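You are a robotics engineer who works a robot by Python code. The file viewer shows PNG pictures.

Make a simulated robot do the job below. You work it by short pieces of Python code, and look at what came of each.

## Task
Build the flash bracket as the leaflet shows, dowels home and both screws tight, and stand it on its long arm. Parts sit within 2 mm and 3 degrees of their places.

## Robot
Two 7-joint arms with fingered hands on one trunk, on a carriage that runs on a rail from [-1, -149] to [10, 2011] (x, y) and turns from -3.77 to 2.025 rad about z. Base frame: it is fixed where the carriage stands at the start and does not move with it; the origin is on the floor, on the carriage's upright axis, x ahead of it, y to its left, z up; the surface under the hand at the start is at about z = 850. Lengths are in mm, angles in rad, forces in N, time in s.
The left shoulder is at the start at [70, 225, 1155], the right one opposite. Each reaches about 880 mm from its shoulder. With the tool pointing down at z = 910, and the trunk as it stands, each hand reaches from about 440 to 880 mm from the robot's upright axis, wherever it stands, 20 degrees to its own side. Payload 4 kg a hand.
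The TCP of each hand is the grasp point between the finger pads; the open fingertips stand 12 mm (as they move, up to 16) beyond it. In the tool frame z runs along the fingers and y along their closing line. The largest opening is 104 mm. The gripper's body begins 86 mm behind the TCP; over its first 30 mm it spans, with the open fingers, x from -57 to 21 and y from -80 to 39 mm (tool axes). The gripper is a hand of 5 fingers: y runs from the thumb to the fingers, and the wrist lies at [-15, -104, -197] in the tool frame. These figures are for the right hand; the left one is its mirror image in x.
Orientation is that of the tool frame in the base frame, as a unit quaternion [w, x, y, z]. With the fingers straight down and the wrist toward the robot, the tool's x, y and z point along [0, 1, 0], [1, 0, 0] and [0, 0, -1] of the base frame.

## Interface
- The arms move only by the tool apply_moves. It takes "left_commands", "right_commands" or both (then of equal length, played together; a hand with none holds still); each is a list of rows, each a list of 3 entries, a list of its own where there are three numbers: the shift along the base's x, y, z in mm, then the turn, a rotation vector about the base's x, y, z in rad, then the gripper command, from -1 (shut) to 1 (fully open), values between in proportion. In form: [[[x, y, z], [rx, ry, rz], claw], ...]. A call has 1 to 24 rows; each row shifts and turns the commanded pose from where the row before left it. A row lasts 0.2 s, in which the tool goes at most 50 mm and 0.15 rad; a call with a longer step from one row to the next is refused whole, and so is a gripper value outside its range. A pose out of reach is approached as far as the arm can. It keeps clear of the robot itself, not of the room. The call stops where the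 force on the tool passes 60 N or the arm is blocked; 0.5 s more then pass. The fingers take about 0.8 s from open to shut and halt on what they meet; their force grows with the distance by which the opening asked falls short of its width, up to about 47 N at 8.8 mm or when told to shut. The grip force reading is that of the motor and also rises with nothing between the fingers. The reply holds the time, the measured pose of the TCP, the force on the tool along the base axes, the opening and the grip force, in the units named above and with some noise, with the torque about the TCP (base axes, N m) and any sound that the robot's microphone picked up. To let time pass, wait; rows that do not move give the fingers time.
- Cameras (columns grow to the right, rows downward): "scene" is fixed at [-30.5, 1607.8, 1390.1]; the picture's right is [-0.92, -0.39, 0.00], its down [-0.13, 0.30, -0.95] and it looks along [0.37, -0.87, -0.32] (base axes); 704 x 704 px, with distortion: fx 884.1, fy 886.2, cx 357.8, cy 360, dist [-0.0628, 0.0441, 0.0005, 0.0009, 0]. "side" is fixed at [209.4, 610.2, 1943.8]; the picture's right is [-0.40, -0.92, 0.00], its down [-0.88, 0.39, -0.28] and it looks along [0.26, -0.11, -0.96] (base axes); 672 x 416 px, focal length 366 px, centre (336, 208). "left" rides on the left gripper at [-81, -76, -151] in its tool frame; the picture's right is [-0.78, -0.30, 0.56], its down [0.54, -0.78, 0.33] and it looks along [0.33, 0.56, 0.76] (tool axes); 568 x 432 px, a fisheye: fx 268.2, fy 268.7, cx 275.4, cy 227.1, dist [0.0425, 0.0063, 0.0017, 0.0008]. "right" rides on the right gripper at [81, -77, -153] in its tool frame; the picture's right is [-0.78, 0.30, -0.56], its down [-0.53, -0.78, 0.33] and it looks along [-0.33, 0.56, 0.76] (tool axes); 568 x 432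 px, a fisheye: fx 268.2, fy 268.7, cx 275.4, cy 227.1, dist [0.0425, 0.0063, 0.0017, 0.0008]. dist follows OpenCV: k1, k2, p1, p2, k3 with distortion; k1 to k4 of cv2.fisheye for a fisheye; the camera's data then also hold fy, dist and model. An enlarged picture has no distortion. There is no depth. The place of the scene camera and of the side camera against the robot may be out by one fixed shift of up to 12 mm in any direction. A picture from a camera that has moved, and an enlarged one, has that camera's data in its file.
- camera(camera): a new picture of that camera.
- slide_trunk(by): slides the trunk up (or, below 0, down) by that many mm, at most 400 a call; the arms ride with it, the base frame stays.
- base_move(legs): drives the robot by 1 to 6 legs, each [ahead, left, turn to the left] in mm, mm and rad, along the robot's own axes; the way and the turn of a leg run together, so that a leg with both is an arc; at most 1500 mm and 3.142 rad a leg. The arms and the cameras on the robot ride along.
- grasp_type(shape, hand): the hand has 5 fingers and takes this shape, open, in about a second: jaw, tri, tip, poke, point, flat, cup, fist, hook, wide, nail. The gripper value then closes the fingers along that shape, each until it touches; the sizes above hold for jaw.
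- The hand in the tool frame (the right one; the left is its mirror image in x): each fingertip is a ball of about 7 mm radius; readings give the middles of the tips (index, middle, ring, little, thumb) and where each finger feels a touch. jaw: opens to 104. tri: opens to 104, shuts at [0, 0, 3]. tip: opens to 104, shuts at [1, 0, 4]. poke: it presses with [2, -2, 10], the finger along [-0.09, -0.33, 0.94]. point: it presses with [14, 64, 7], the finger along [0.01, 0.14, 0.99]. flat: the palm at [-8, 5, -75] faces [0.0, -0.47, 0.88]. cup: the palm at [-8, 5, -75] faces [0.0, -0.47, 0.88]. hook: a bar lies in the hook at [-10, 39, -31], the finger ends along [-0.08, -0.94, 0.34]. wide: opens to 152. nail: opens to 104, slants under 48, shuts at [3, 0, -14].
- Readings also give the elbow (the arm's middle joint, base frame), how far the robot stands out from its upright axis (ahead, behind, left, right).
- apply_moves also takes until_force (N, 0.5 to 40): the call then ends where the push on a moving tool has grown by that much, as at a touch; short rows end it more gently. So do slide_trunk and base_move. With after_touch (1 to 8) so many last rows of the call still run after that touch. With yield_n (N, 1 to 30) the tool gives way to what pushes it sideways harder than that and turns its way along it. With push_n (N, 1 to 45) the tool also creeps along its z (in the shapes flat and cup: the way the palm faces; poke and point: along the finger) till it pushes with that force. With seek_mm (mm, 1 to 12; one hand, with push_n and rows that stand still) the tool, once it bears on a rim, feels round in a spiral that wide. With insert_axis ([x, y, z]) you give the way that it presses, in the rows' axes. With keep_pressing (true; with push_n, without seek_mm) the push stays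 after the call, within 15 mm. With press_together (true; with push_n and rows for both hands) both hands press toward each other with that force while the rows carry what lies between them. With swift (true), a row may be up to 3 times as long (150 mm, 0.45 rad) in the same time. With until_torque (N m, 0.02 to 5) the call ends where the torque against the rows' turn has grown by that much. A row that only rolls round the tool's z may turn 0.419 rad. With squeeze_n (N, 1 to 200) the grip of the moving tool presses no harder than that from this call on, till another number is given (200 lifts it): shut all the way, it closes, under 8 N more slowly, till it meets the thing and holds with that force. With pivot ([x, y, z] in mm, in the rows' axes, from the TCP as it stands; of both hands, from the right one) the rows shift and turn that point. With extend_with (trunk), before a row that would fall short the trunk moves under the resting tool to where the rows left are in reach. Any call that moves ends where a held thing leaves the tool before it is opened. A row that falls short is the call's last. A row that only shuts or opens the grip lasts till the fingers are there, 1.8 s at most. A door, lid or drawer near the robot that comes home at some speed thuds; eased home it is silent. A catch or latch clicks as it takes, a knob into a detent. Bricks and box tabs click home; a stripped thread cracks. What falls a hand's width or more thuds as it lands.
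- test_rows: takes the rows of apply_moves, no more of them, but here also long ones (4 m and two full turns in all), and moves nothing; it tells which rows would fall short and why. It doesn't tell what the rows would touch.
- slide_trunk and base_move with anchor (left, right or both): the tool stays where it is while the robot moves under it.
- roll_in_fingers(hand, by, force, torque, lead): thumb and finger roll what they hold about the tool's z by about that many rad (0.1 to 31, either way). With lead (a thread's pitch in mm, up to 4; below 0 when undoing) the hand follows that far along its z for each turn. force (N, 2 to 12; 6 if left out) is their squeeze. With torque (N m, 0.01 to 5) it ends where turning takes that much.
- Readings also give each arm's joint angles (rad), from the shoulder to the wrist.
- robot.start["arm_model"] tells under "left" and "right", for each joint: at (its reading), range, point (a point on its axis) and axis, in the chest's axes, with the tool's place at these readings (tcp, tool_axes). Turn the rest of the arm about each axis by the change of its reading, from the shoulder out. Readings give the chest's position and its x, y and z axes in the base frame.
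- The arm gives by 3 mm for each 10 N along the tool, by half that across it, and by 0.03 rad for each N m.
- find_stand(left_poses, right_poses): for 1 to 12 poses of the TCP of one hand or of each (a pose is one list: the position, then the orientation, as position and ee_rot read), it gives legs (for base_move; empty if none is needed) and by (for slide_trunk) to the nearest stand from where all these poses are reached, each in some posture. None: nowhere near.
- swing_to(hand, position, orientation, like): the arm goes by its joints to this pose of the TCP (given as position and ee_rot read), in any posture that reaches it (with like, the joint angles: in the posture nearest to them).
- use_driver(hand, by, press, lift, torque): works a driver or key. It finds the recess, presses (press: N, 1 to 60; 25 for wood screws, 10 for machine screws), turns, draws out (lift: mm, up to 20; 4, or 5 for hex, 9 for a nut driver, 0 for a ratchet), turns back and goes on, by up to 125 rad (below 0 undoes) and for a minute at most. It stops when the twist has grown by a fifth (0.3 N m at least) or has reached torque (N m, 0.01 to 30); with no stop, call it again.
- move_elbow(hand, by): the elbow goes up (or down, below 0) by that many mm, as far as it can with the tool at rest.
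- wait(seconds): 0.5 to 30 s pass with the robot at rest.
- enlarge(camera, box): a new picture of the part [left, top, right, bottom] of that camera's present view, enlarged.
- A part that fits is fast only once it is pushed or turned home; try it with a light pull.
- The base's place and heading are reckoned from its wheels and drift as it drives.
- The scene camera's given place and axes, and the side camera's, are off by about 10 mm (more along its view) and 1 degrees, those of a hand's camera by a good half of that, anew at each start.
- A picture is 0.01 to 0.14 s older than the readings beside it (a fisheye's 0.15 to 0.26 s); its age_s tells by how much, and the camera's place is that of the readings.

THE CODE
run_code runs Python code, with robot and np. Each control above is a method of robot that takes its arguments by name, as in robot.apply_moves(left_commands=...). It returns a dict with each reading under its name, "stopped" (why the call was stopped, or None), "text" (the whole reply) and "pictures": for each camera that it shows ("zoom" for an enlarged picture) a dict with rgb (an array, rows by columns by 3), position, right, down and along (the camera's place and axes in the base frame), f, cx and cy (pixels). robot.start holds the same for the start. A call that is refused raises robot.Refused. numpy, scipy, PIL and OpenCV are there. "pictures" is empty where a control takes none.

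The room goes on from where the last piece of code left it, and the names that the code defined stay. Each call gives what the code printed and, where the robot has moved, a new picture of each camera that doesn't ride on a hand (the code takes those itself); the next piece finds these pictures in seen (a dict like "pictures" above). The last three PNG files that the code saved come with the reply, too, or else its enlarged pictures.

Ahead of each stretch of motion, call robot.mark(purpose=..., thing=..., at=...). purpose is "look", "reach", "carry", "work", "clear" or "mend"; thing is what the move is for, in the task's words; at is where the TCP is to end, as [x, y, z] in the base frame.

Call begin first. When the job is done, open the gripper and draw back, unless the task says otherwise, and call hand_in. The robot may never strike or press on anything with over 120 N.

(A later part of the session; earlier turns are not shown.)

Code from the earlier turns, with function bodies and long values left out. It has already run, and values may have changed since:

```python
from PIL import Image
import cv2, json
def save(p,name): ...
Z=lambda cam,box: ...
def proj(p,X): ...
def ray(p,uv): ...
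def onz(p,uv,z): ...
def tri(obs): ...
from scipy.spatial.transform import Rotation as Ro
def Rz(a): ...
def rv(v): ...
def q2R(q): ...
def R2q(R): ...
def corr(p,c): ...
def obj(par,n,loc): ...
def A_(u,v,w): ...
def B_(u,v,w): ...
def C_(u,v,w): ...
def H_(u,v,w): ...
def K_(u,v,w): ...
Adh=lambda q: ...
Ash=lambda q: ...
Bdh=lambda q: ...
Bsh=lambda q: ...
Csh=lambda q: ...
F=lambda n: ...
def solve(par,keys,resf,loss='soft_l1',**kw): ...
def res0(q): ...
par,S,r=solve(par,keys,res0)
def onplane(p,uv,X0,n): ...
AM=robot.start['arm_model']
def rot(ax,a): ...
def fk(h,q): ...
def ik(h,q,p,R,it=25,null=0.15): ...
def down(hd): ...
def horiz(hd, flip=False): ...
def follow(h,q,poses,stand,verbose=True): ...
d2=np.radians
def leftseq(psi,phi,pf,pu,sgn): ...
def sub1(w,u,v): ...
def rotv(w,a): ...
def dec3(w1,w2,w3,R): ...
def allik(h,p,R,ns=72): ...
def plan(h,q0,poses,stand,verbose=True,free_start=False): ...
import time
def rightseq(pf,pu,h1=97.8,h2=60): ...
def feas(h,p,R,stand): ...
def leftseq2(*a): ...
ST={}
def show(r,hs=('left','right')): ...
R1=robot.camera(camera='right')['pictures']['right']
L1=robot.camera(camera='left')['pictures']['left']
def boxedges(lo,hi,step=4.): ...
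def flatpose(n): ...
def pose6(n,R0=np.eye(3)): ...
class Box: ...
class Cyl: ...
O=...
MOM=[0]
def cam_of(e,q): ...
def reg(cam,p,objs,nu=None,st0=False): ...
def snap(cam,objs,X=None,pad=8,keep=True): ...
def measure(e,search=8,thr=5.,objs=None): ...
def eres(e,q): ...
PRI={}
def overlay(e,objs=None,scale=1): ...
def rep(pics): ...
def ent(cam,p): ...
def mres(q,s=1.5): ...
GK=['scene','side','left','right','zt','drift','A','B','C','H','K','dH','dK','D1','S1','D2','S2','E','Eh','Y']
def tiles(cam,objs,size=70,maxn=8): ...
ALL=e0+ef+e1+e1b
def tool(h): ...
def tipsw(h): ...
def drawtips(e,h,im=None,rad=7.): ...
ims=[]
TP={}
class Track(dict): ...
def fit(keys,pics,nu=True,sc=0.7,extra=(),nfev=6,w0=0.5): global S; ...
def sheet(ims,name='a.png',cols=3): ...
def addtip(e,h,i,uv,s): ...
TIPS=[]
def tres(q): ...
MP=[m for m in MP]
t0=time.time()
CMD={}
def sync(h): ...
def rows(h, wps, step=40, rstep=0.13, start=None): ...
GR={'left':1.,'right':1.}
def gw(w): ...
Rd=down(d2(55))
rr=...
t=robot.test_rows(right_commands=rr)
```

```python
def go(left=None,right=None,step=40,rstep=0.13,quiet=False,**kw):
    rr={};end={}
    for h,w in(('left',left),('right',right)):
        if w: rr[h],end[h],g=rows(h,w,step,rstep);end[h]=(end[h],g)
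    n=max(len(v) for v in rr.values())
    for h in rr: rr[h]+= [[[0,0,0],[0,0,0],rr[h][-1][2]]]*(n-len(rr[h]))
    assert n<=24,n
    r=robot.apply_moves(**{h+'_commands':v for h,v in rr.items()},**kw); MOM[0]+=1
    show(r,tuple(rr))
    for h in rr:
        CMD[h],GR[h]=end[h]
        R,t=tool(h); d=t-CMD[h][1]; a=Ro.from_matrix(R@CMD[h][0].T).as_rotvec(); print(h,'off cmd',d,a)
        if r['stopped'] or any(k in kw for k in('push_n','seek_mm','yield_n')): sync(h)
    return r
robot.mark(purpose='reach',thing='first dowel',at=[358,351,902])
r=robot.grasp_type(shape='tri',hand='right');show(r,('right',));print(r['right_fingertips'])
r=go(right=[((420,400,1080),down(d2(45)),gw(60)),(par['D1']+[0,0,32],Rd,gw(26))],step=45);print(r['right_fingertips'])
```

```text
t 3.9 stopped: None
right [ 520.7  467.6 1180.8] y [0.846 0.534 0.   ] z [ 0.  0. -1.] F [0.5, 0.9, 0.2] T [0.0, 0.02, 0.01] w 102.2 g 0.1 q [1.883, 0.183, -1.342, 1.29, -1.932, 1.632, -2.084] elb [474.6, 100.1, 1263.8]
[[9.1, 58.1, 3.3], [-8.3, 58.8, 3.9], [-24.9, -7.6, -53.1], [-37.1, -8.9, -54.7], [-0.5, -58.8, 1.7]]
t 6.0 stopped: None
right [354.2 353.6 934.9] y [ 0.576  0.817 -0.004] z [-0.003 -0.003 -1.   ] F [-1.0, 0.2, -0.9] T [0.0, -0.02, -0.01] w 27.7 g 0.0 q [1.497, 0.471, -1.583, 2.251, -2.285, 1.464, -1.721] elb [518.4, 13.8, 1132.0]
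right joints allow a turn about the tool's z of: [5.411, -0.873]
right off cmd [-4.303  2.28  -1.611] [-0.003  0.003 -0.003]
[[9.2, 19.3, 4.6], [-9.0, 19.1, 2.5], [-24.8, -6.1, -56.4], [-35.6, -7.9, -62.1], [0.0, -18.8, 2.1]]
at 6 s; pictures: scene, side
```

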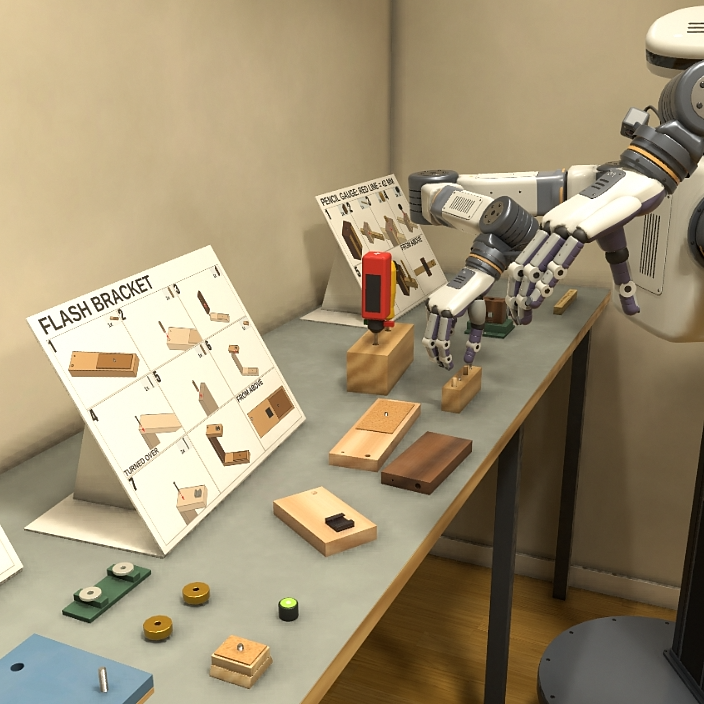

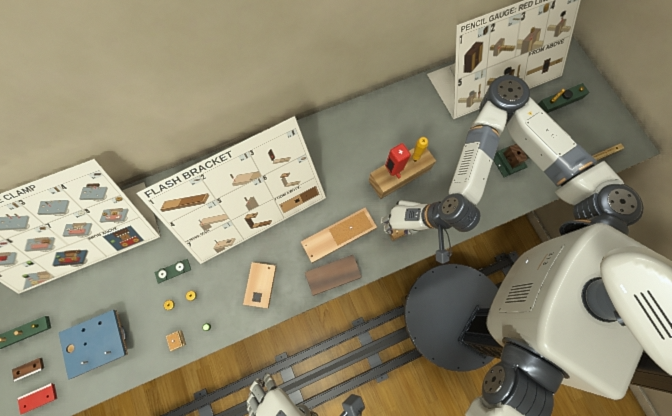

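```python
print(r['text']); print(r['pictures'].keys())
def camtool(p,R,t):
    Rc=np.c_[p['right'],p['down'],p['along']]; return R.T@(p['position']-t),R.T@Rc
st=robot.start
for h in('left','right'): print(h,'start',camtool(st['pictures'][h],q2R(st[h+'_ee_rot']),np.array(st[h+'_position']))[0])
print('R1',R1['position'],camtool(R1,q2R([0,.483,.876,0]),np.array([523,465.6,1181.7]))[0],camtool(R1,q2R([0,.483,.876,0]),np.array([520.7,467.6,1180.8]))[0], TP['right',1]['p']['position'])
print('L1',L1['position'],camtool(L1,q2R([0.0, 0.484, 0.875, 0.001]),np.array([110.0, 753.3, 1144.2]))[0], TP['left',1]['p']['position'])
for h in('left','right'):
    p=robot.camera(camera=h)['pictures'][h]; print(h,p['position'],camtool(p,*tool(h))[0])
    if h in r['pictures']: print(h,r['pictures'][h]['position'],camtool(r['pictures'][h],*tool(h))[0])
def fkw(h,rd):
    p,R,_,_=fk(h,np.array(rd[h+'_joint angles']));Rc=np.array(rd['chest axes']).T;return Rc@p+rd['chest position'],Rc@R
print(fkw('right',r)[0],fkw('left',r)[0],fkw('right',st)[0],fkw('left',st)[0])
Image.fromarray(p['rgb']).resize((1136,864),Image.LANCZOS).save('a.png')
```

```text
t: 6.0
left_position: [109.5, 751.8, 1143.2]
left_ee_rot: [0.0, 0.484, 0.875, 0.001]
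left_force: [0.4, 1.0, 0.4]
left_ft_torque: [0.03, -0.01, 0.02]
left_width: 103.7
left_gripper_force: 0.1
left_shape: jaw
left_fingertips: [[-5.7, 57.3, 2.5], [11.2, 58.8, 4.2], [27.9, 60.0, 0.0], [42.7, 57.4, -18.9], [-0.2, -58.7, 2.1]]
left_joint angles: [0.169, 1.47, 0.534, 1.913, 1.504, -1.653, 0.29]
left_elbow: [-222.2, 645.4, 1132.5]
right_position: [354.2, 353.6, 934.9]
right_ee_rot: [-0.001, 0.302, 0.953, -0.002]
right_force: [-1.0, 0.2, -0.9]
right_ft_torque: [0.0, -0.02, -0.01]
right_width: 27.7
right_gripper_force: 0.0
right_shape: tri
right_fingertips: [[9.2, 19.3, 4.6], [-9.0, 19.1, 2.5], [-24.8, -6.1, -56.4], [-35.6, -7.9, -62.1], [0.0, -18.8, 2.1]]
right_joint angles: [1.497, 0.471, -1.583, 2.251, -2.285, 1.464, -1.721]
right_elbow: [518.4, 13.8, 1132.0]
right joints allow a turn about the tool's z of: [5.411, -0.873]
trunk travel left (down, up): [-650.0, 290.0]
robot x, y, heading: [0.1, 116.1, 0.563]
stands out: [1242.0, 369.0, 1848.0, 479.0]
chest position: [1.6, 119.4, 1155.5]
chest axes: [[0.8456, 0.5338, 0.0], [-0.5338, 0.8456, 0.0002], [0.0001, -0.0002, 1.0]]
dict_keys([])
left start [ -80.885  -75.715 -151.908]
right start [  81.3  -75.5 -151.2]
R1 [ 413.3  493.8 1332.8] [  82.398  -77.717 -151.1  ] [  79.479  -76.839 -152.   ] [ 413.3  493.8 1332.8]
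L1 [  88.9  642.6 1295. ] [ -82.415  -76.439 -151.014] [  88.9  642.6 1295. ]
left [  88.4  643.  1295. ] [ -80.804  -75.428 -152.011]
right [ 245.1  339.3 1087.5] [  81.058  -75.2   -152.213]
[355.033 354.144 935.049] [ 109.698  751.955 1144.679] [ 625.262   16.8   1180.936] [ 428.973  477.192 1144.984]
at 6 s; pictures: a.png
```

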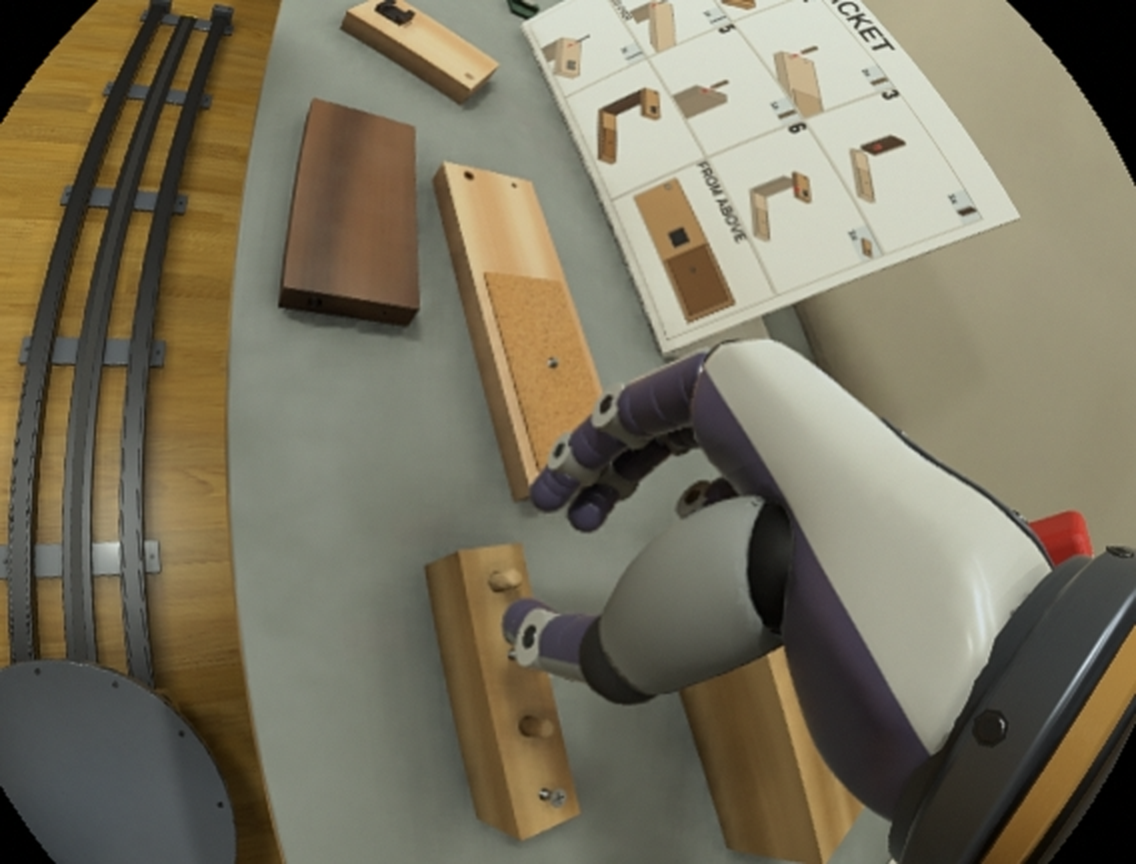

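```python
MOUNT={'left':np.array([-81.15,-76.1,-151.7]),'right':np.array([81.15,-76.1,-151.7])}
def orth(M): u,_,vt=np.linalg.svd(M);return u@vt
Rm_r=orth(camtool(st['pictures']['right'],down(0),np.zeros(3))[1]);Rm_l=orth(camtool(st['pictures']['left'],np.array(AM['left']['tool_axes']).T,np.zeros(3))[1])
print(Rm_r.T,Rm_l.T)
MR={'right':Rm_r,'left':Rm_l};MLOG={'left':[],'right':[]}
def toolp(h,p):
    R=orth(np.c_[p['right'],p['down'],p['along']])@MR[h].T; return R,p['position']-R@MOUNT[h]
def toolrd(h): return q2R(ST[h+'_ee_rot']),np.array(ST[h+'_position'],float)
def tool(h):
    p=robot.camera(camera=h)['pictures'][h]; R,t=toolp(h,p); R2,t2=toolrd(h)
    v=np.r_[R.T@(t2-t),Ro.from_matrix(R.T@R2).as_rotvec()]
    if not MLOG[h] or np.abs(MLOG[h][-1]-v).max()>1e-9: MLOG[h].append(v)
    return R,t
# redo the fingertip observations with the steady pose
TIPS=[];FT0={'left':np.array(st['left_fingertips']),'right':np.array(st['right_fingertips'])}
def addtip2(e,h,pc,ft,uv,s):
    R,t=toolp(h,pc);e=dict(e);e['nu']=None;TIPS.append((e,R@np.array(ft)+t,np.array(uv,float),s))
for i,uv in ((1,(227,324)),(2,(95,383)),(0,(335,241))): addtip2(TP['left',1],'left',L1,FT0['left'][i],uv,8)
for i,uv in ((1,(313,318)),(2,(456,386)),(0,(190,226))): addtip2(TP['right',1],'right',R1,FT0['right'][i],uv,8)
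addtip2(TP['left',0],'left',L1,FT0['left'][4],(255,280),14);addtip2(TP['right',0],'right',R1,FT0['right'][4],(235,262),14)
addtip2(TP['left',2],'left',L1,FT0['left'][4],(643,338),4);addtip2(TP['right',2],'right',R1,FT0['right'][4],(632,403),4)
vert=lambda n:(lambda q:(np.eye(3),q[n][:3]))
for n in('D1','D2'): O[n]=Cyl(vert(n),4.,-11,-3.5,8,[(0,2.7)])
for n in('S1','S2'): O[n]=Cyl(vert(n),1.9,-5.5,-3.5,0,[(0,3.85)])
e2=tiles('right',['A','B'],80,4)+[snap('right',['H','D1','D2','S2'])]
eD=[snap('right',['D1','H'],np.vstack([par['D1']-[0,0,14],tipsw('right')[[0,1,4]]]),pad=16),snap('scene',['D1','S1','D2','S2','H'],np.vstack([O['H'].pts(par),tipsw('right')[[0,1,4]]])),snap('side',['A','B'])]
sheet([drawtips(e,'right',overlay(e)) for e in eD[:2]]+[overlay(e) for e in e2[-2:]],'a.png',2)
```

```text
[[-0.776  0.298 -0.556]
 [-0.536 -0.776  0.332]
 [-0.333  0.556  0.762]] [[-0.776 -0.296  0.557]
 [ 0.534 -0.778  0.331]
 [ 0.335  0.555  0.762]]
at 6 s; pictures: a.png
```

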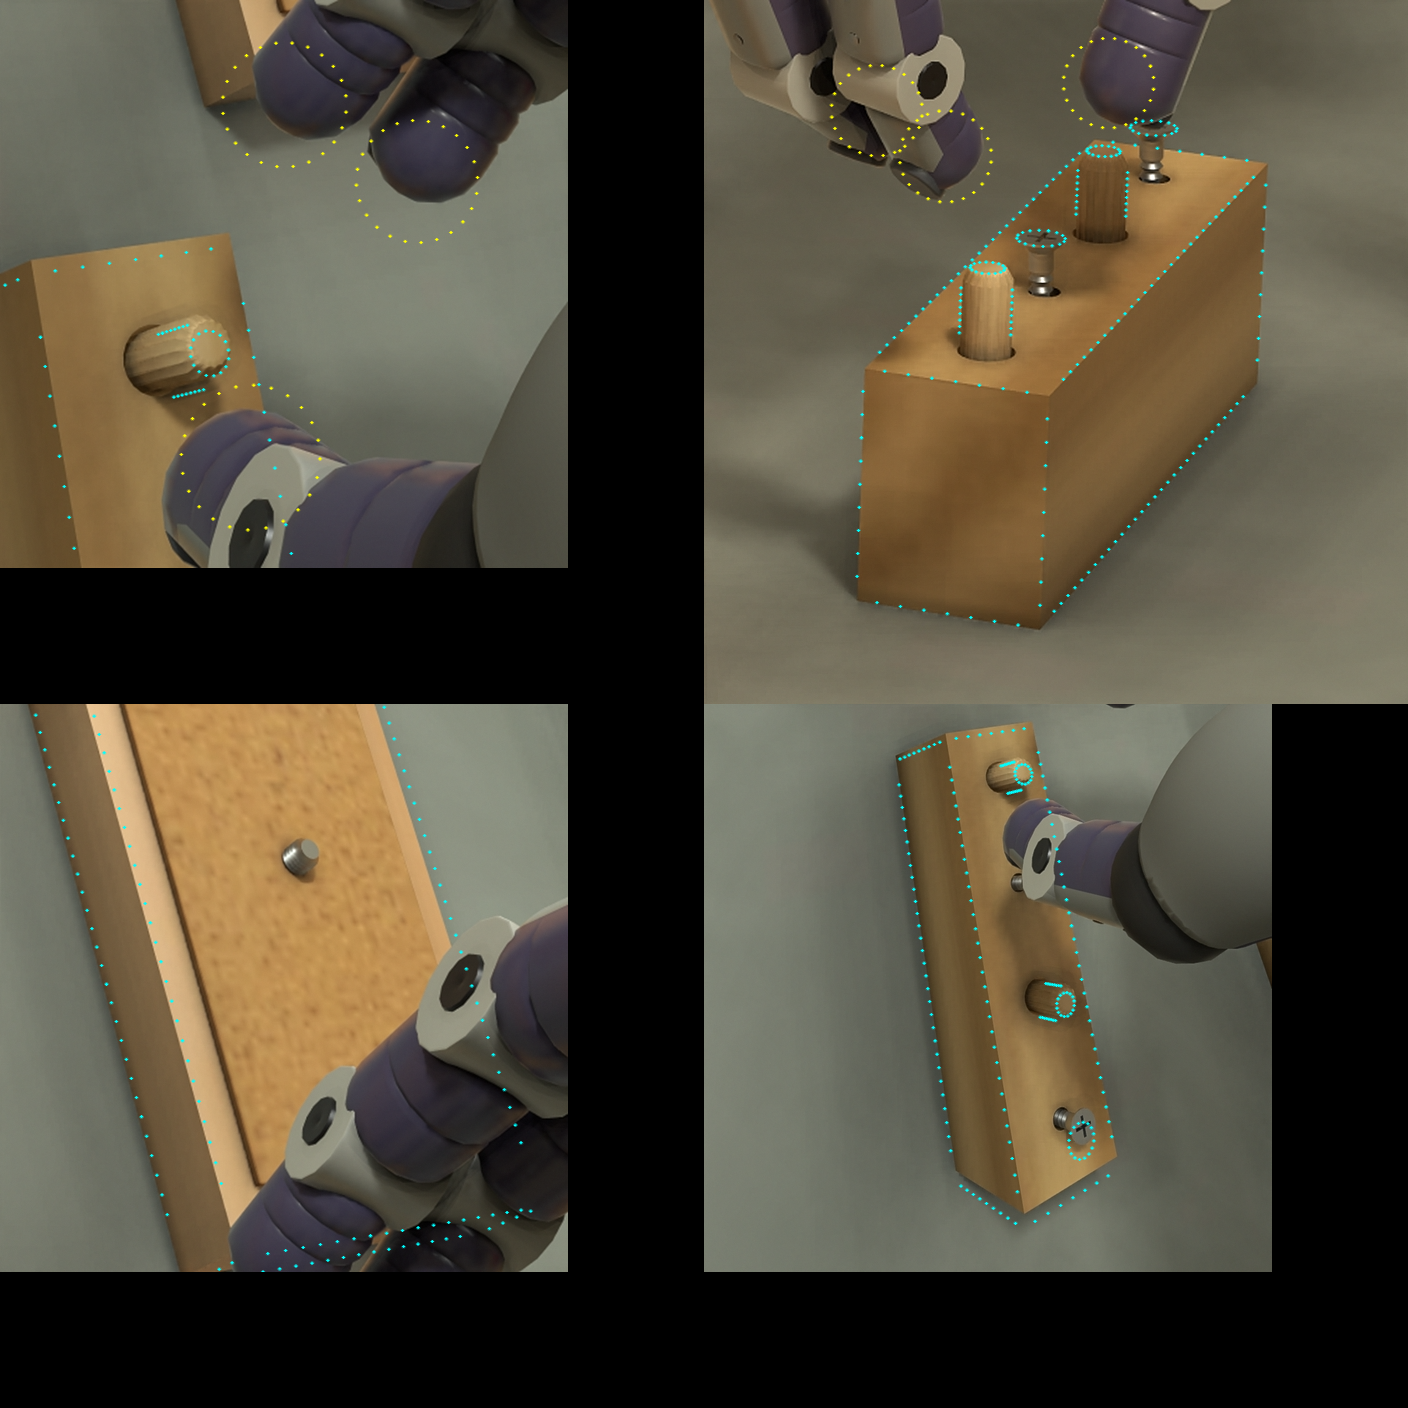

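```python
def settle(s=0.5,hs=('left','right')):
    r=robot.wait(seconds=s);MOM[0]+=1;show(r,hs);return r
old=eD
r=settle(hs=('right',));print(r['right_fingertips'])
e2=tiles('right',['A','B'],80,3)+[snap('right',['H','D1','D2','S2'])]
eD=[snap('right',['D1','H'],np.vstack([par['D1']-[0,0,14],tipsw('right')[[0,1,4]]]),pad=16),snap('scene',['D1','S1','D2','S2','H'],np.vstack([O['H'].pts(par),tipsw('right')[[0,1,4]]])),snap('side',['A','B'])]
e2l=tiles('left',['A','B'],80,3)+[snap('left',['C'])]
print(tool('right')[1],old[0]['p']['position'],eD[0]['p']['position'])
PRI['nl1']=PRI['nr1']=(np.zeros(6),np.r_[[1.5]*3,[0.004]*3])
new=e2+eD+e2l
for srch in (14,6):
    for e in new: measure(e,srch)
    fit([],[e for e in new if e['nu']],sc=srch/4,nfev=5)
print({k:par[k] for k in par if k in('nr%d'%MOM[0],'nl%d'%MOM[0])});rep(new)
sheet([drawtips(e,'right',overlay(e)) for e in eD[:2]]+[overlay(e2[0]),overlay(e2l[0])],'a.png',2)
```

```text
t 6.5 stopped: None
right [354.5 353.9 935.3] y [ 0.576  0.817 -0.006] z [-0.002 -0.006 -1.   ] F [0.2, 0.1, 0.0] T [0.01, 0.0, 0.02] w 23.8 g 0.1 q [1.497, 0.471, -1.583, 2.25, -2.281, 1.464, -1.723] elb [518.4, 13.8, 1132.0]
left_mean force: [0.25, -0.11, 0.21] | right_mean force: [0.04, -0.23, -0.32]
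[[7.7, 20.1, 4.2], [-8.2, 19.6, 4.4], [-24.9, -7.2, -54.9], [-35.6, -7.9, -62.1], [0.1, -21.0, 3.4]]
[354.936 354.827 935.626] [ 245.1  339.3 1087.5] [ 245.5  339.8 1087.9]
{'nr3': array([-1.021,  1.352, -0.672, -0.001, -0.   ,  0.002]), 'nl3': array([ 0.382, -0.425,  0.204,  0.002,  0.002,  0.   ])}
[('right', 104, 0.28), ('right', 73, 2.71), ('right', 169, 0.32), ('right', 184, 0.81), ('right', 44, 1.71), ('scene', 219, 1.08), ('side', 289, 0.3), ('left', 304, 0.23), ('left', 67, 0.68), ('left', 226, 0.18), ('left', 169, 0.24)]
at 6 s; pictures: scene, side, a.png
```

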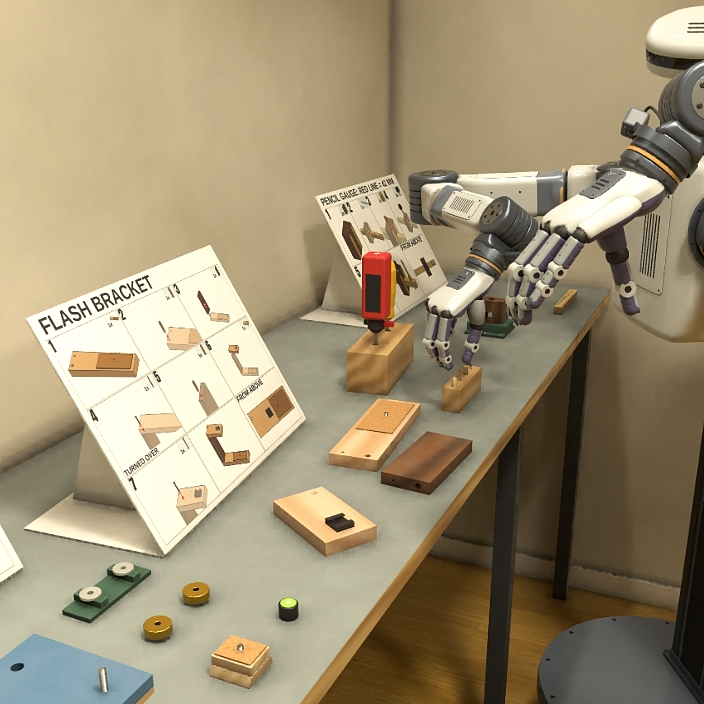

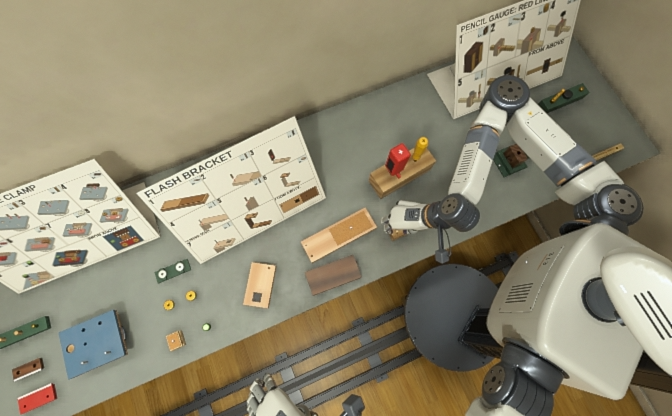

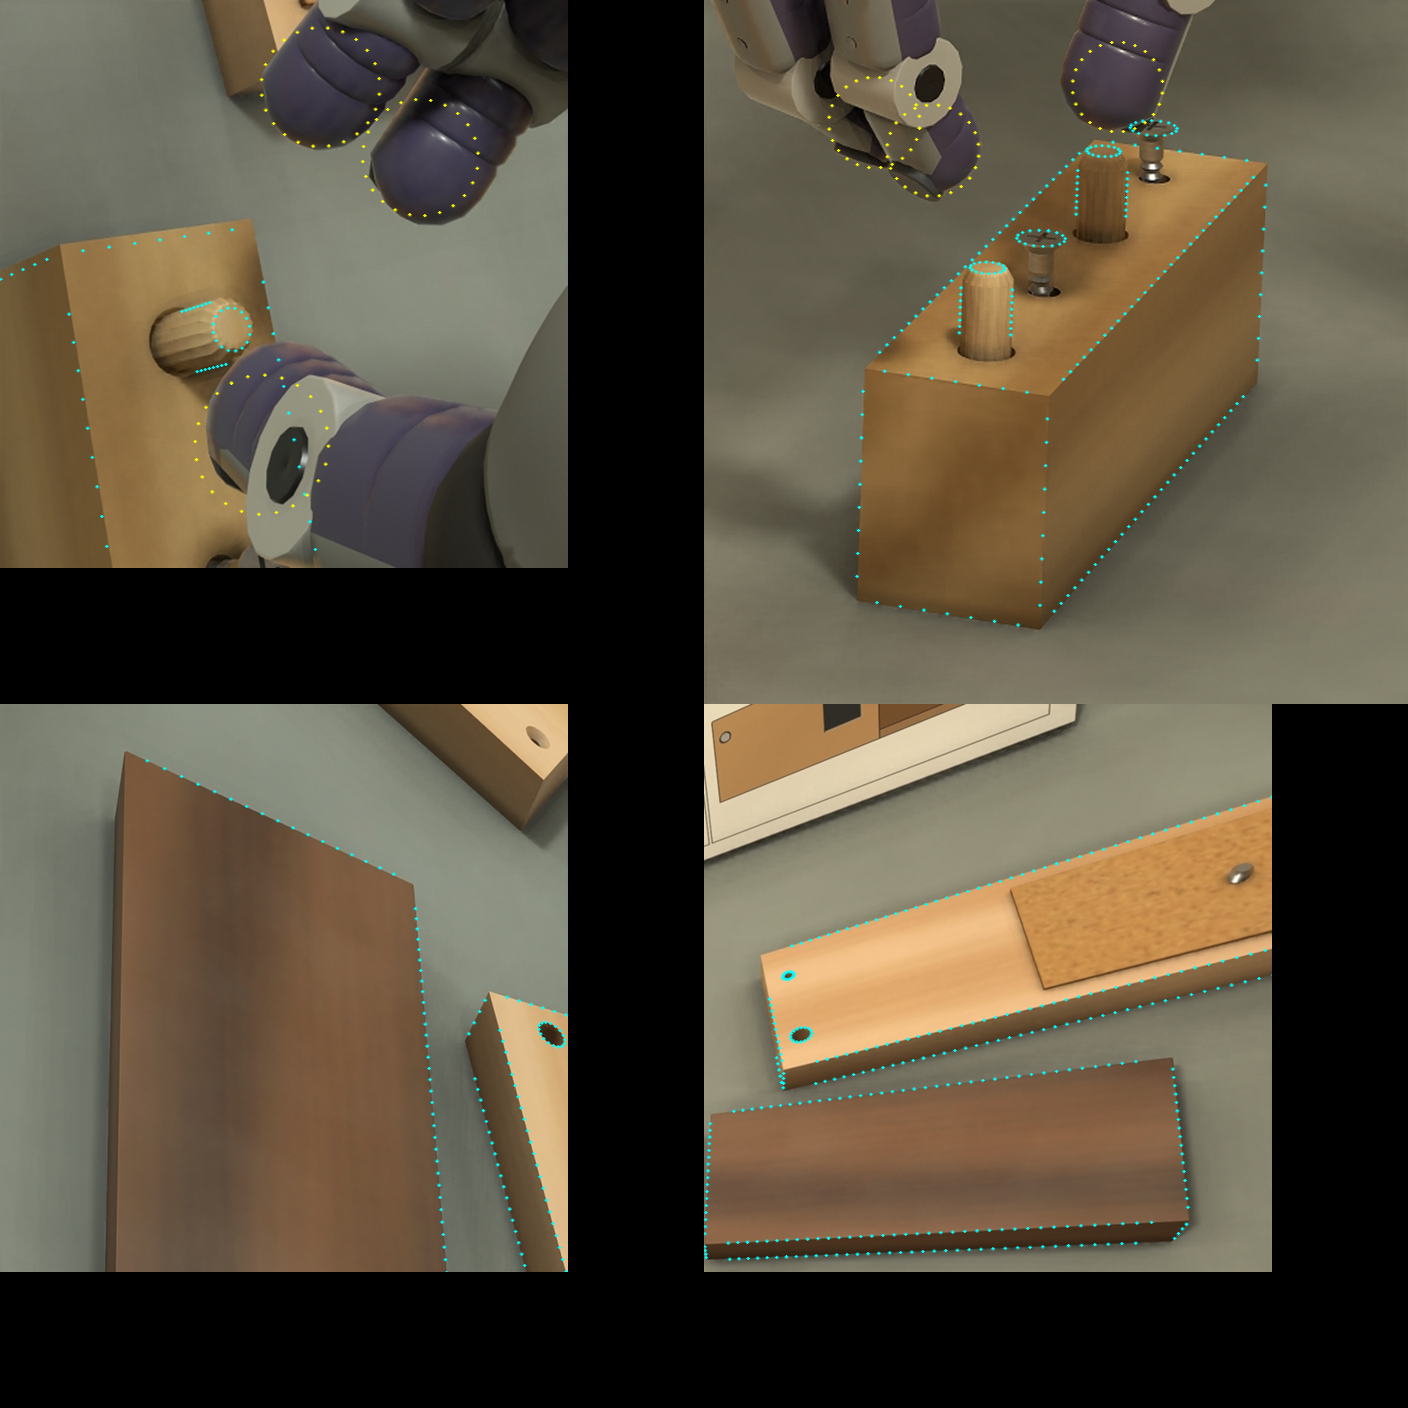

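```python
ALL=ALL+new
for srch,sc_ in ((12,3.),(6,1.2),(3,0.7)):
    for e in ALL: measure(e,srch if e in new else min(srch,4)) if False else measure(e,srch if any(e is x for x in new) else min(srch,4))
    fit(GK,ALL,extra=[lambda q:mres(q,4),tres],sc=sc_,nfev=4)
rep(ALL)
for k in GK+['nl0','nl1','nr1','nl3','nr3']: print(k,par[k],S[k])
print(tres(par))
sheet([overlay(e) for e in eD[:2]+e2[1:3]],'a.png',2)
```

```text
[('left', 314, 0.24), ('left', 178, 0.14), ('left', 168, 0.12), ('scene', 448, 0.15), ('scene', 169, 0.08), ('scene', 279, 0.23), ('side', 289, 0.35), ('side', 127, 0.21), ('side', 279, 0.2), ('left', 375, 0.24), ('left', 169, 0.11), ('right', 308, 0.15), ('right', 146, 0.13), ('right', 189, 0.2), ('left', 292, 0.17), ('left', 61, 0.42), ('left', 212, 0.18), ('left', 182, 0.11), ('left', 55, 0.22), ('right', 218, 0.16), ('right', 225, 0.17), ('right', 101, 0.18), ('right', 131, 0.1), ('right', 46, 0.12), ('right', 114, 0.18), ('right', 86, 0.2), ('right', 174, 0.08), ('right', 191, 0.16), ('right', 54, 0.38), ('scene', 213, 0.25), ('side', 289, 0.35), ('left', 298, 0.17), ('left', 65, 0.53), ('left', 221, 0.13), ('left', 169, 0.07)]
scene [ 8.329 16.48   1.036  0.002 -0.02  -0.007] [1.789 0.567 0.649 0.    0.002 0.001]
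side [ -3.887 -14.097  10.327  -0.011   0.004  -0.002] [2.586 2.894 0.682 0.003 0.002 0.002]
left [  5.911   0.624 -14.873  -0.004   0.009   0.005] [0.524 0.441 0.647 0.001 0.001 0.002]
right [-0.639  0.495  8.443 -0.004  0.001 -0.004] [0.469 0.444 0.637 0.001 0.001 0.002]
zt [850.351] [0.458]
drift [-0.848  0.639 -0.001] [0.947 0.958 0.002]
A [413.982 615.466  -1.483] [0.413 0.505 0.002]
B [326.704 644.203  -1.634] [0.416 0.477 0.002]
C [431.142 742.112   2.588] [0.474 0.521 0.002]
H [358.314 366.614  -1.564] [0.555 0.482 0.002]
K [511.469 345.772  -1.437] [0.589 0.592 0.002]
dH [120.179  30.035  38.918] [0.14  0.045 0.063]
dK [189.981  70.012  70.097] [0.302 0.121 0.122]
D1 [358.543 351.549 903.271] [0.572 0.483 0.461]
S1 [359.532 321.301 897.902] [0.817 1.789 0.791]
D2 [358.695 291.875 903.444] [0.646 0.502 0.471]
S2 [359.577 259.329 897.186] [0.722 0.558 0.494]
E [ 517.155  293.673 1076.16 ] [1.511 1.919 1.726]
Eh [517.645 295.032 920.448] [2.53  4.77  0.483]
Y [ 533.123  211.298 1044.68 ] [ 6.474  6.667 10.981]
nl0 [-0.021 -0.    -0.032  0.    -0.     0.   ] [0.332 0.342 0.317 0.001 0.001 0.001]
nl1 [-0.592  0.122 -0.51  -0.    -0.001 -0.   ] [0.535 0.536 0.415 0.001 0.001 0.001]
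nr1 [-0.878 -2.107  0.602  0.    -0.002 -0.001] [0.552 0.609 0.534 0.001 0.002 0.001]
nl3 [-0.105 -0.191 -0.014  0.     0.     0.   ] [0.313 0.319 0.311 0.001 0.001 0.001]
nr3 [-0.328  0.334 -0.058 -0.001 -0.001  0.   ] [0.318 0.319 0.336 0.001 0.001 0.001]
[ 0.479  0.325  0.295  0.309  0.24   0.825  0.349 -1.202  1.097  0.733  0.228 -0.021  0.624 -0.073  1.101 -1.271 -0.642  1.221  2.184 -0.814]
at 6 s; pictures: a.png
```

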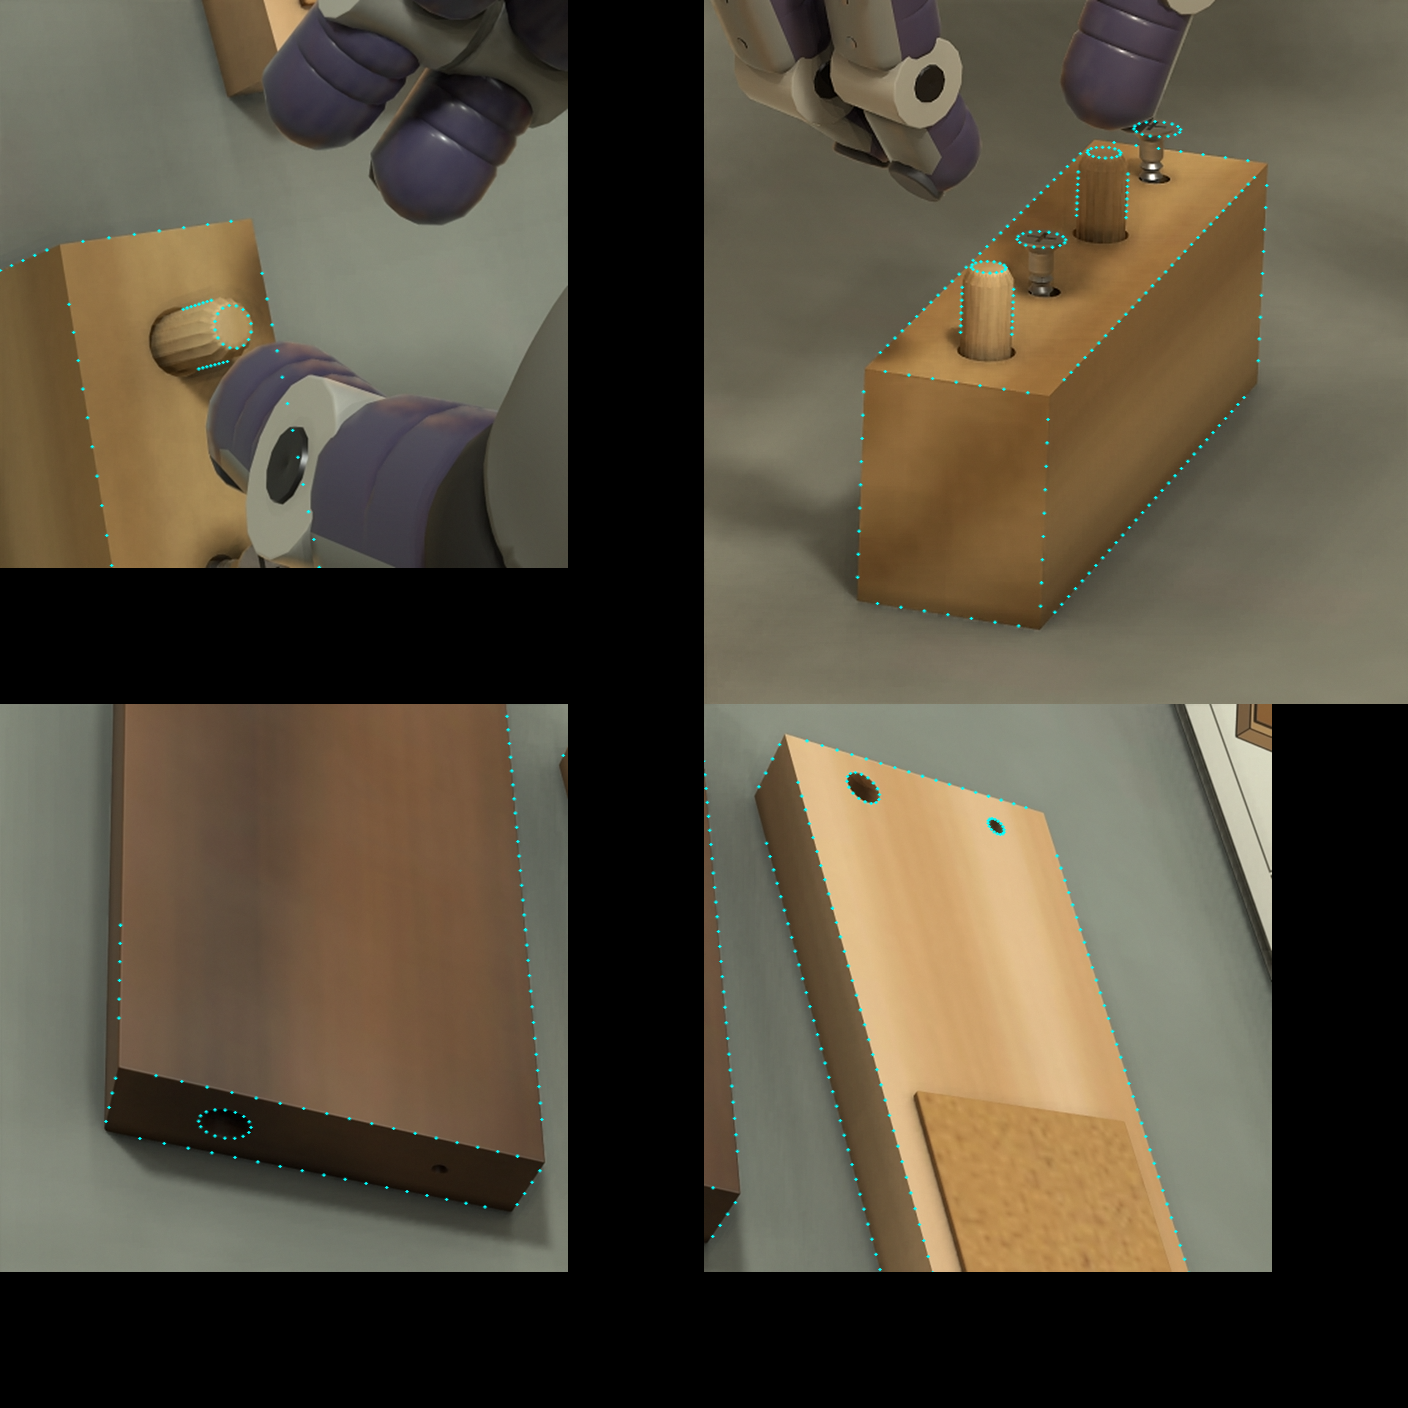

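```python
sync('right')
tg=np.r_[par['D1'][:2],902.3]-2.0*Rd[:,1]
r=go(right=[(tg+[0,0,12],Rd,None,1),(tg,Rd,None,2),(None,None,None,2)])
print(r['right_fingertips'])
eD=[snap('right',['D1'],np.vstack([par['D1']-[0,0,14],tipsw('right')[[0,1,4]]]),pad=16,keep=False),snap('scene',['D1'],np.vstack([par['D1']-[0,0,14],tipsw('right')[[0,1,4]]]),pad=16,keep=False)]
sheet([drawtips(e,'right',overlay(e)) for e in eD])
R,t=tool('right');print(R.T@(par['D1']-t))
```

```text
t 7.5 stopped: None
right [358.9 349.6 902.1] y [0.569 0.822 0.001] z [ 0.004 -0.001 -1.   ] F [0.1, 0.3, -0.1] T [-0.04, 0.0, 0.01] w 24.8 g 0.1 q [1.44, 0.492, -1.646, 2.25, -2.389, 1.422, -1.719] elb [514.9, 10.4, 1114.4]
left_mean force: [0.06, -0.06, 0.51] | right_mean force: [0.39, -0.07, 0.2] | right joints allow a turn about the tool's z of: [5.061, -0.873]
right off cmd [ 0.815 -1.438 -0.201] [ 0.002 -0.006  0.002]
[[7.7, 20.1, 4.2], [-8.2, 19.6, 4.4], [-24.9, -7.2, -54.9], [-35.6, -7.9, -62.1], [0.1, -21.0, 3.4]]
[ 1.482  2.719 -1.165]
at 8 s; pictures: scene, side, a.png
```

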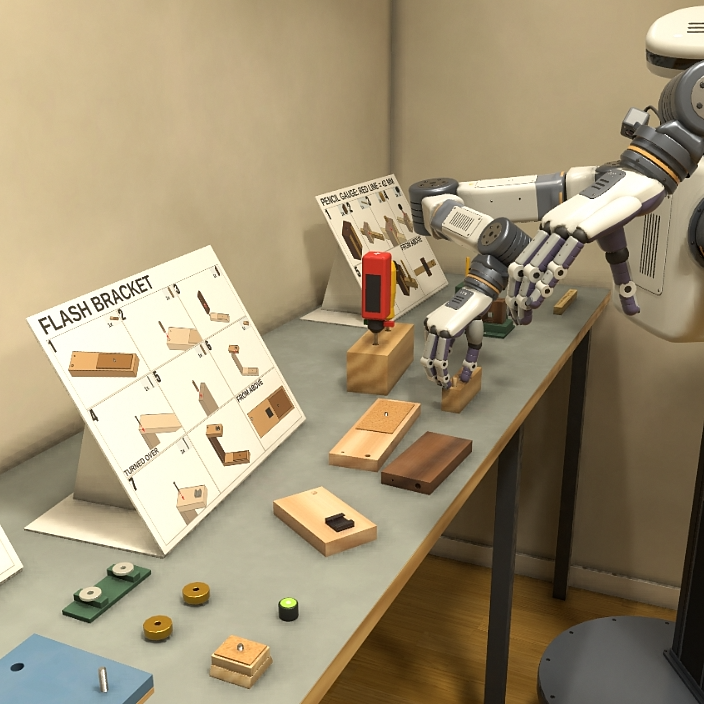

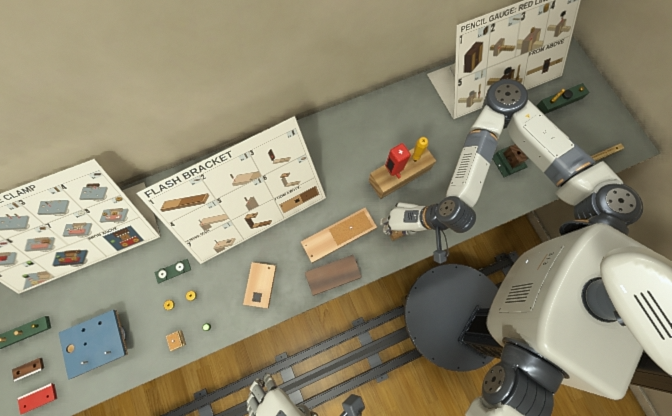

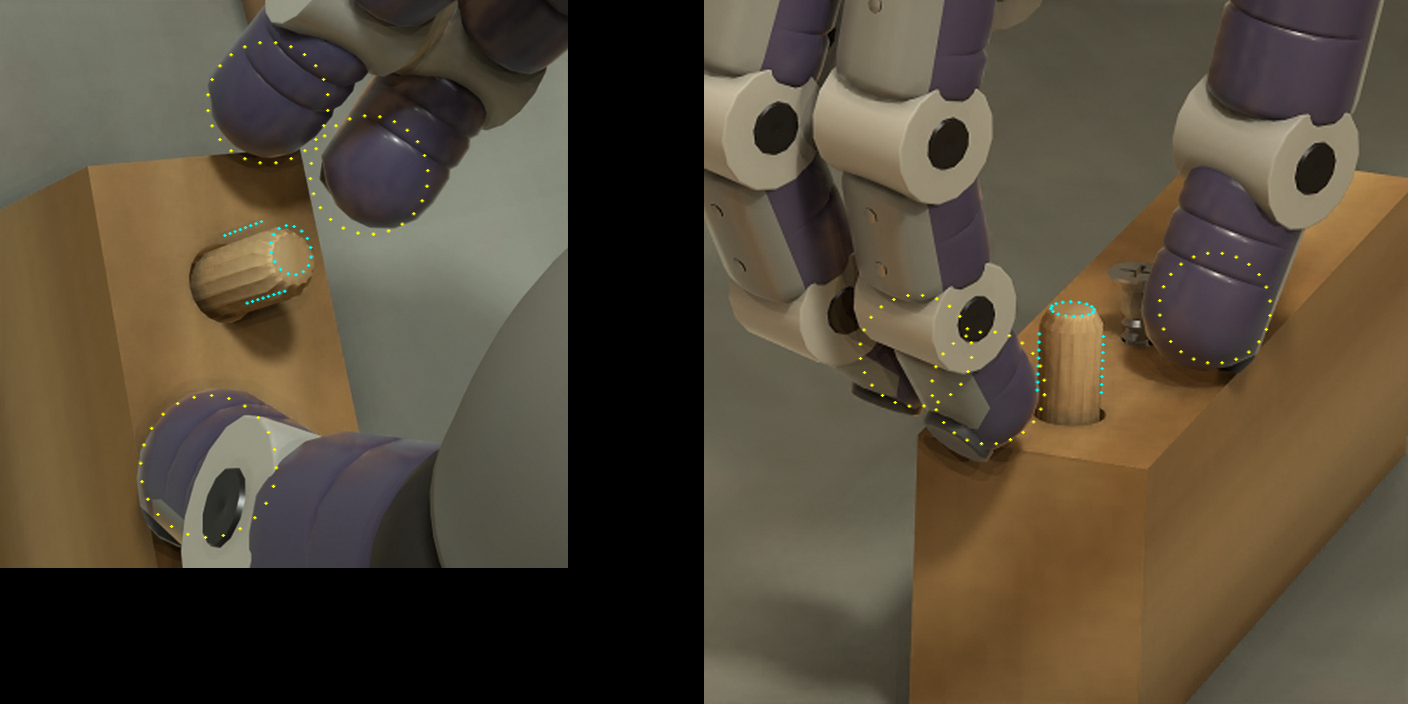

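```python
r=go(right=[(CMD['right'][1]+1.5*Rd[:,0],None,gw(18),1),(None,None,-1,1),(None,None,-1,3)],squeeze_n=25)
print(r['right_fingertips'])
def close_look(h,X,objs=(),pad=16,cams=None,name='a.png',tips=True):
    es=[snap(c,list(objs),X,pad=pad,keep=False) for c in (cams or (h,'scene'))]
    sheet([drawtips(e,h,overlay(e)) if tips else overlay(e) for e in es],name); return es
eD=close_look('right',np.vstack([par['D1']-[0,0,14],tipsw('right')[[0,1,4]]]),['D1'])
R,t=tool('right');print(R.T@(par['D1']-t))
```

```text
t 9.8 stopped: None
right [357.6 348.1 902.7] y [0.569 0.822 0.001] z [ 0.004 -0.001 -1.   ] F [-0.4, 0.0, 0.8] T [-0.02, -0.05, -0.03] w 0.3 g 25.3 q [1.442, 0.49, -1.646, 2.253, -2.388, 1.426, -1.716] elb [514.9, 10.4, 1114.4]
left_mean force: [0.15, 0.03, -0.12] | right_mean force: [-0.25, -0.19, 0.19] | right joints allow a turn about the tool's z of: [5.061, -0.873]
right off cmd [ 0.805 -1.817  0.953] [ 0.001 -0.007  0.004]
[[7.4, -0.1, 1.9], [-10.2, -6.2, -3.1], [-25.0, -7.6, -61.7], [-35.1, -7.3, -66.8], [0.5, 9.9, -3.9]]
[ 0.188  3.027 -0.006]
at 10 s; pictures: scene, side, a.png
```

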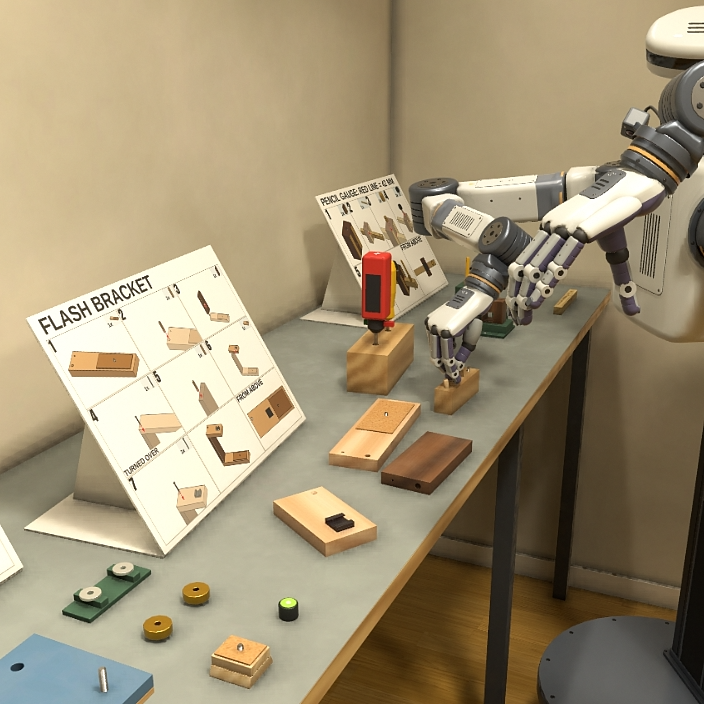

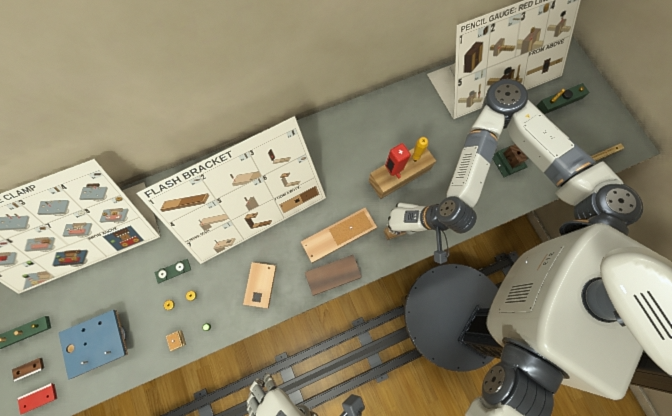

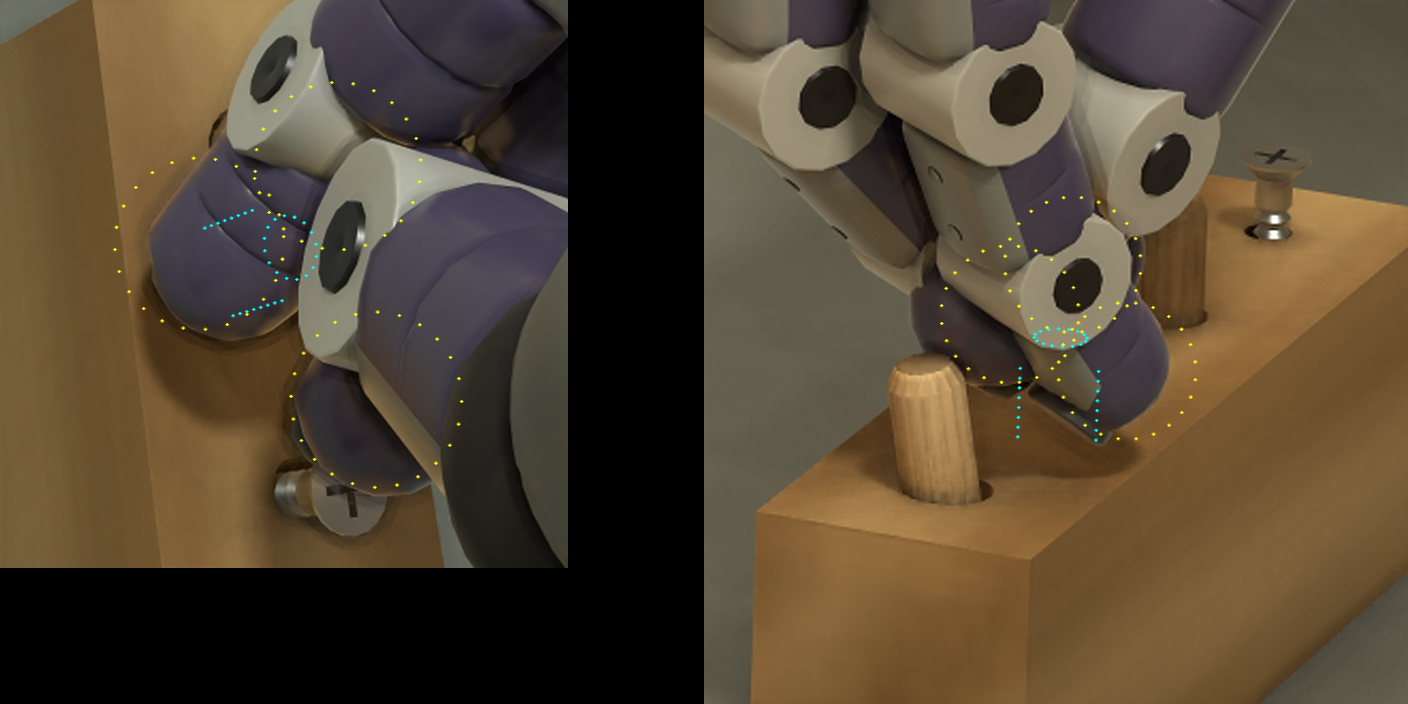

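```python
robot.mark(purpose='mend',thing='first dowel',at=[362,362,930])
r=go(right=[(CMD['right'][1]+[0,0,22],None,-1,2),(CMD['right'][1]+[2,5,34],None,gw(20),2)])
r=robot.grasp_type(shape='tip',hand='right');show(r,('right',));print(r['right_fingertips']);GR['right']=1.
r=settle(hs=('right',))
eH=[snap('right',['H'],pad=25),snap('scene',['H'],pad=18),snap('side',['H'],pad=18)]
sheet([overlay(e) for e in eH])
```

```text
t 11.4 stopped: None
right [360.7 355.  937.1] y [0.569 0.822 0.001] z [ 0.002 -0.001 -1.   ] F [0.6, -0.3, 0.6] T [-0.02, -0.02, 0.03] w 9.3 g 0.1 q [1.503, 0.483, -1.583, 2.246, -2.283, 1.45, -1.744] elb [519.9, 13.8, 1137.8]
right joints allow a turn about the tool's z of: [5.236, -0.873]
right off cmd [ 2.304 -1.582  1.525] [ 0.001 -0.005  0.003]
t 12.9 stopped: None
right [360.8 355.  937. ] y [0.569 0.822 0.001] z [ 0.004 -0.001 -1.   ] F [0.5, 0.0, -1.0] T [0.03, 0.0, -0.01] w 97.5 g 0.1 q [1.503, 0.485, -1.583, 2.246, -2.283, 1.449, -1.744] elb [519.9, 13.8, 1137.8]
[[1.8, 58.3, 4.3], [-8.9, -5.4, -42.8], [-24.9, -7.1, -55.7], [-35.6, -7.8, -62.0], [-0.3, -59.0, 1.5]]
t 13.7 stopped: None
right [360.8 355.  937. ] y [0.569 0.822 0.001] z [ 0.004 -0.001 -1.   ] F [0.6, -0.6, -0.4] T [-0.01, -0.02, 0.0] w 95.1 g 0.1 q [1.503, 0.485, -1.583, 2.246, -2.283, 1.449, -1.744] elb [519.9, 13.8, 1137.8]
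left_mean force: [0.23, -0.11, -0.36] | right_mean force: [0.26, 0.2, -0.04]
sheet scale 0.8522727272727273
at 16 s; pictures: scene, side, a.png
```

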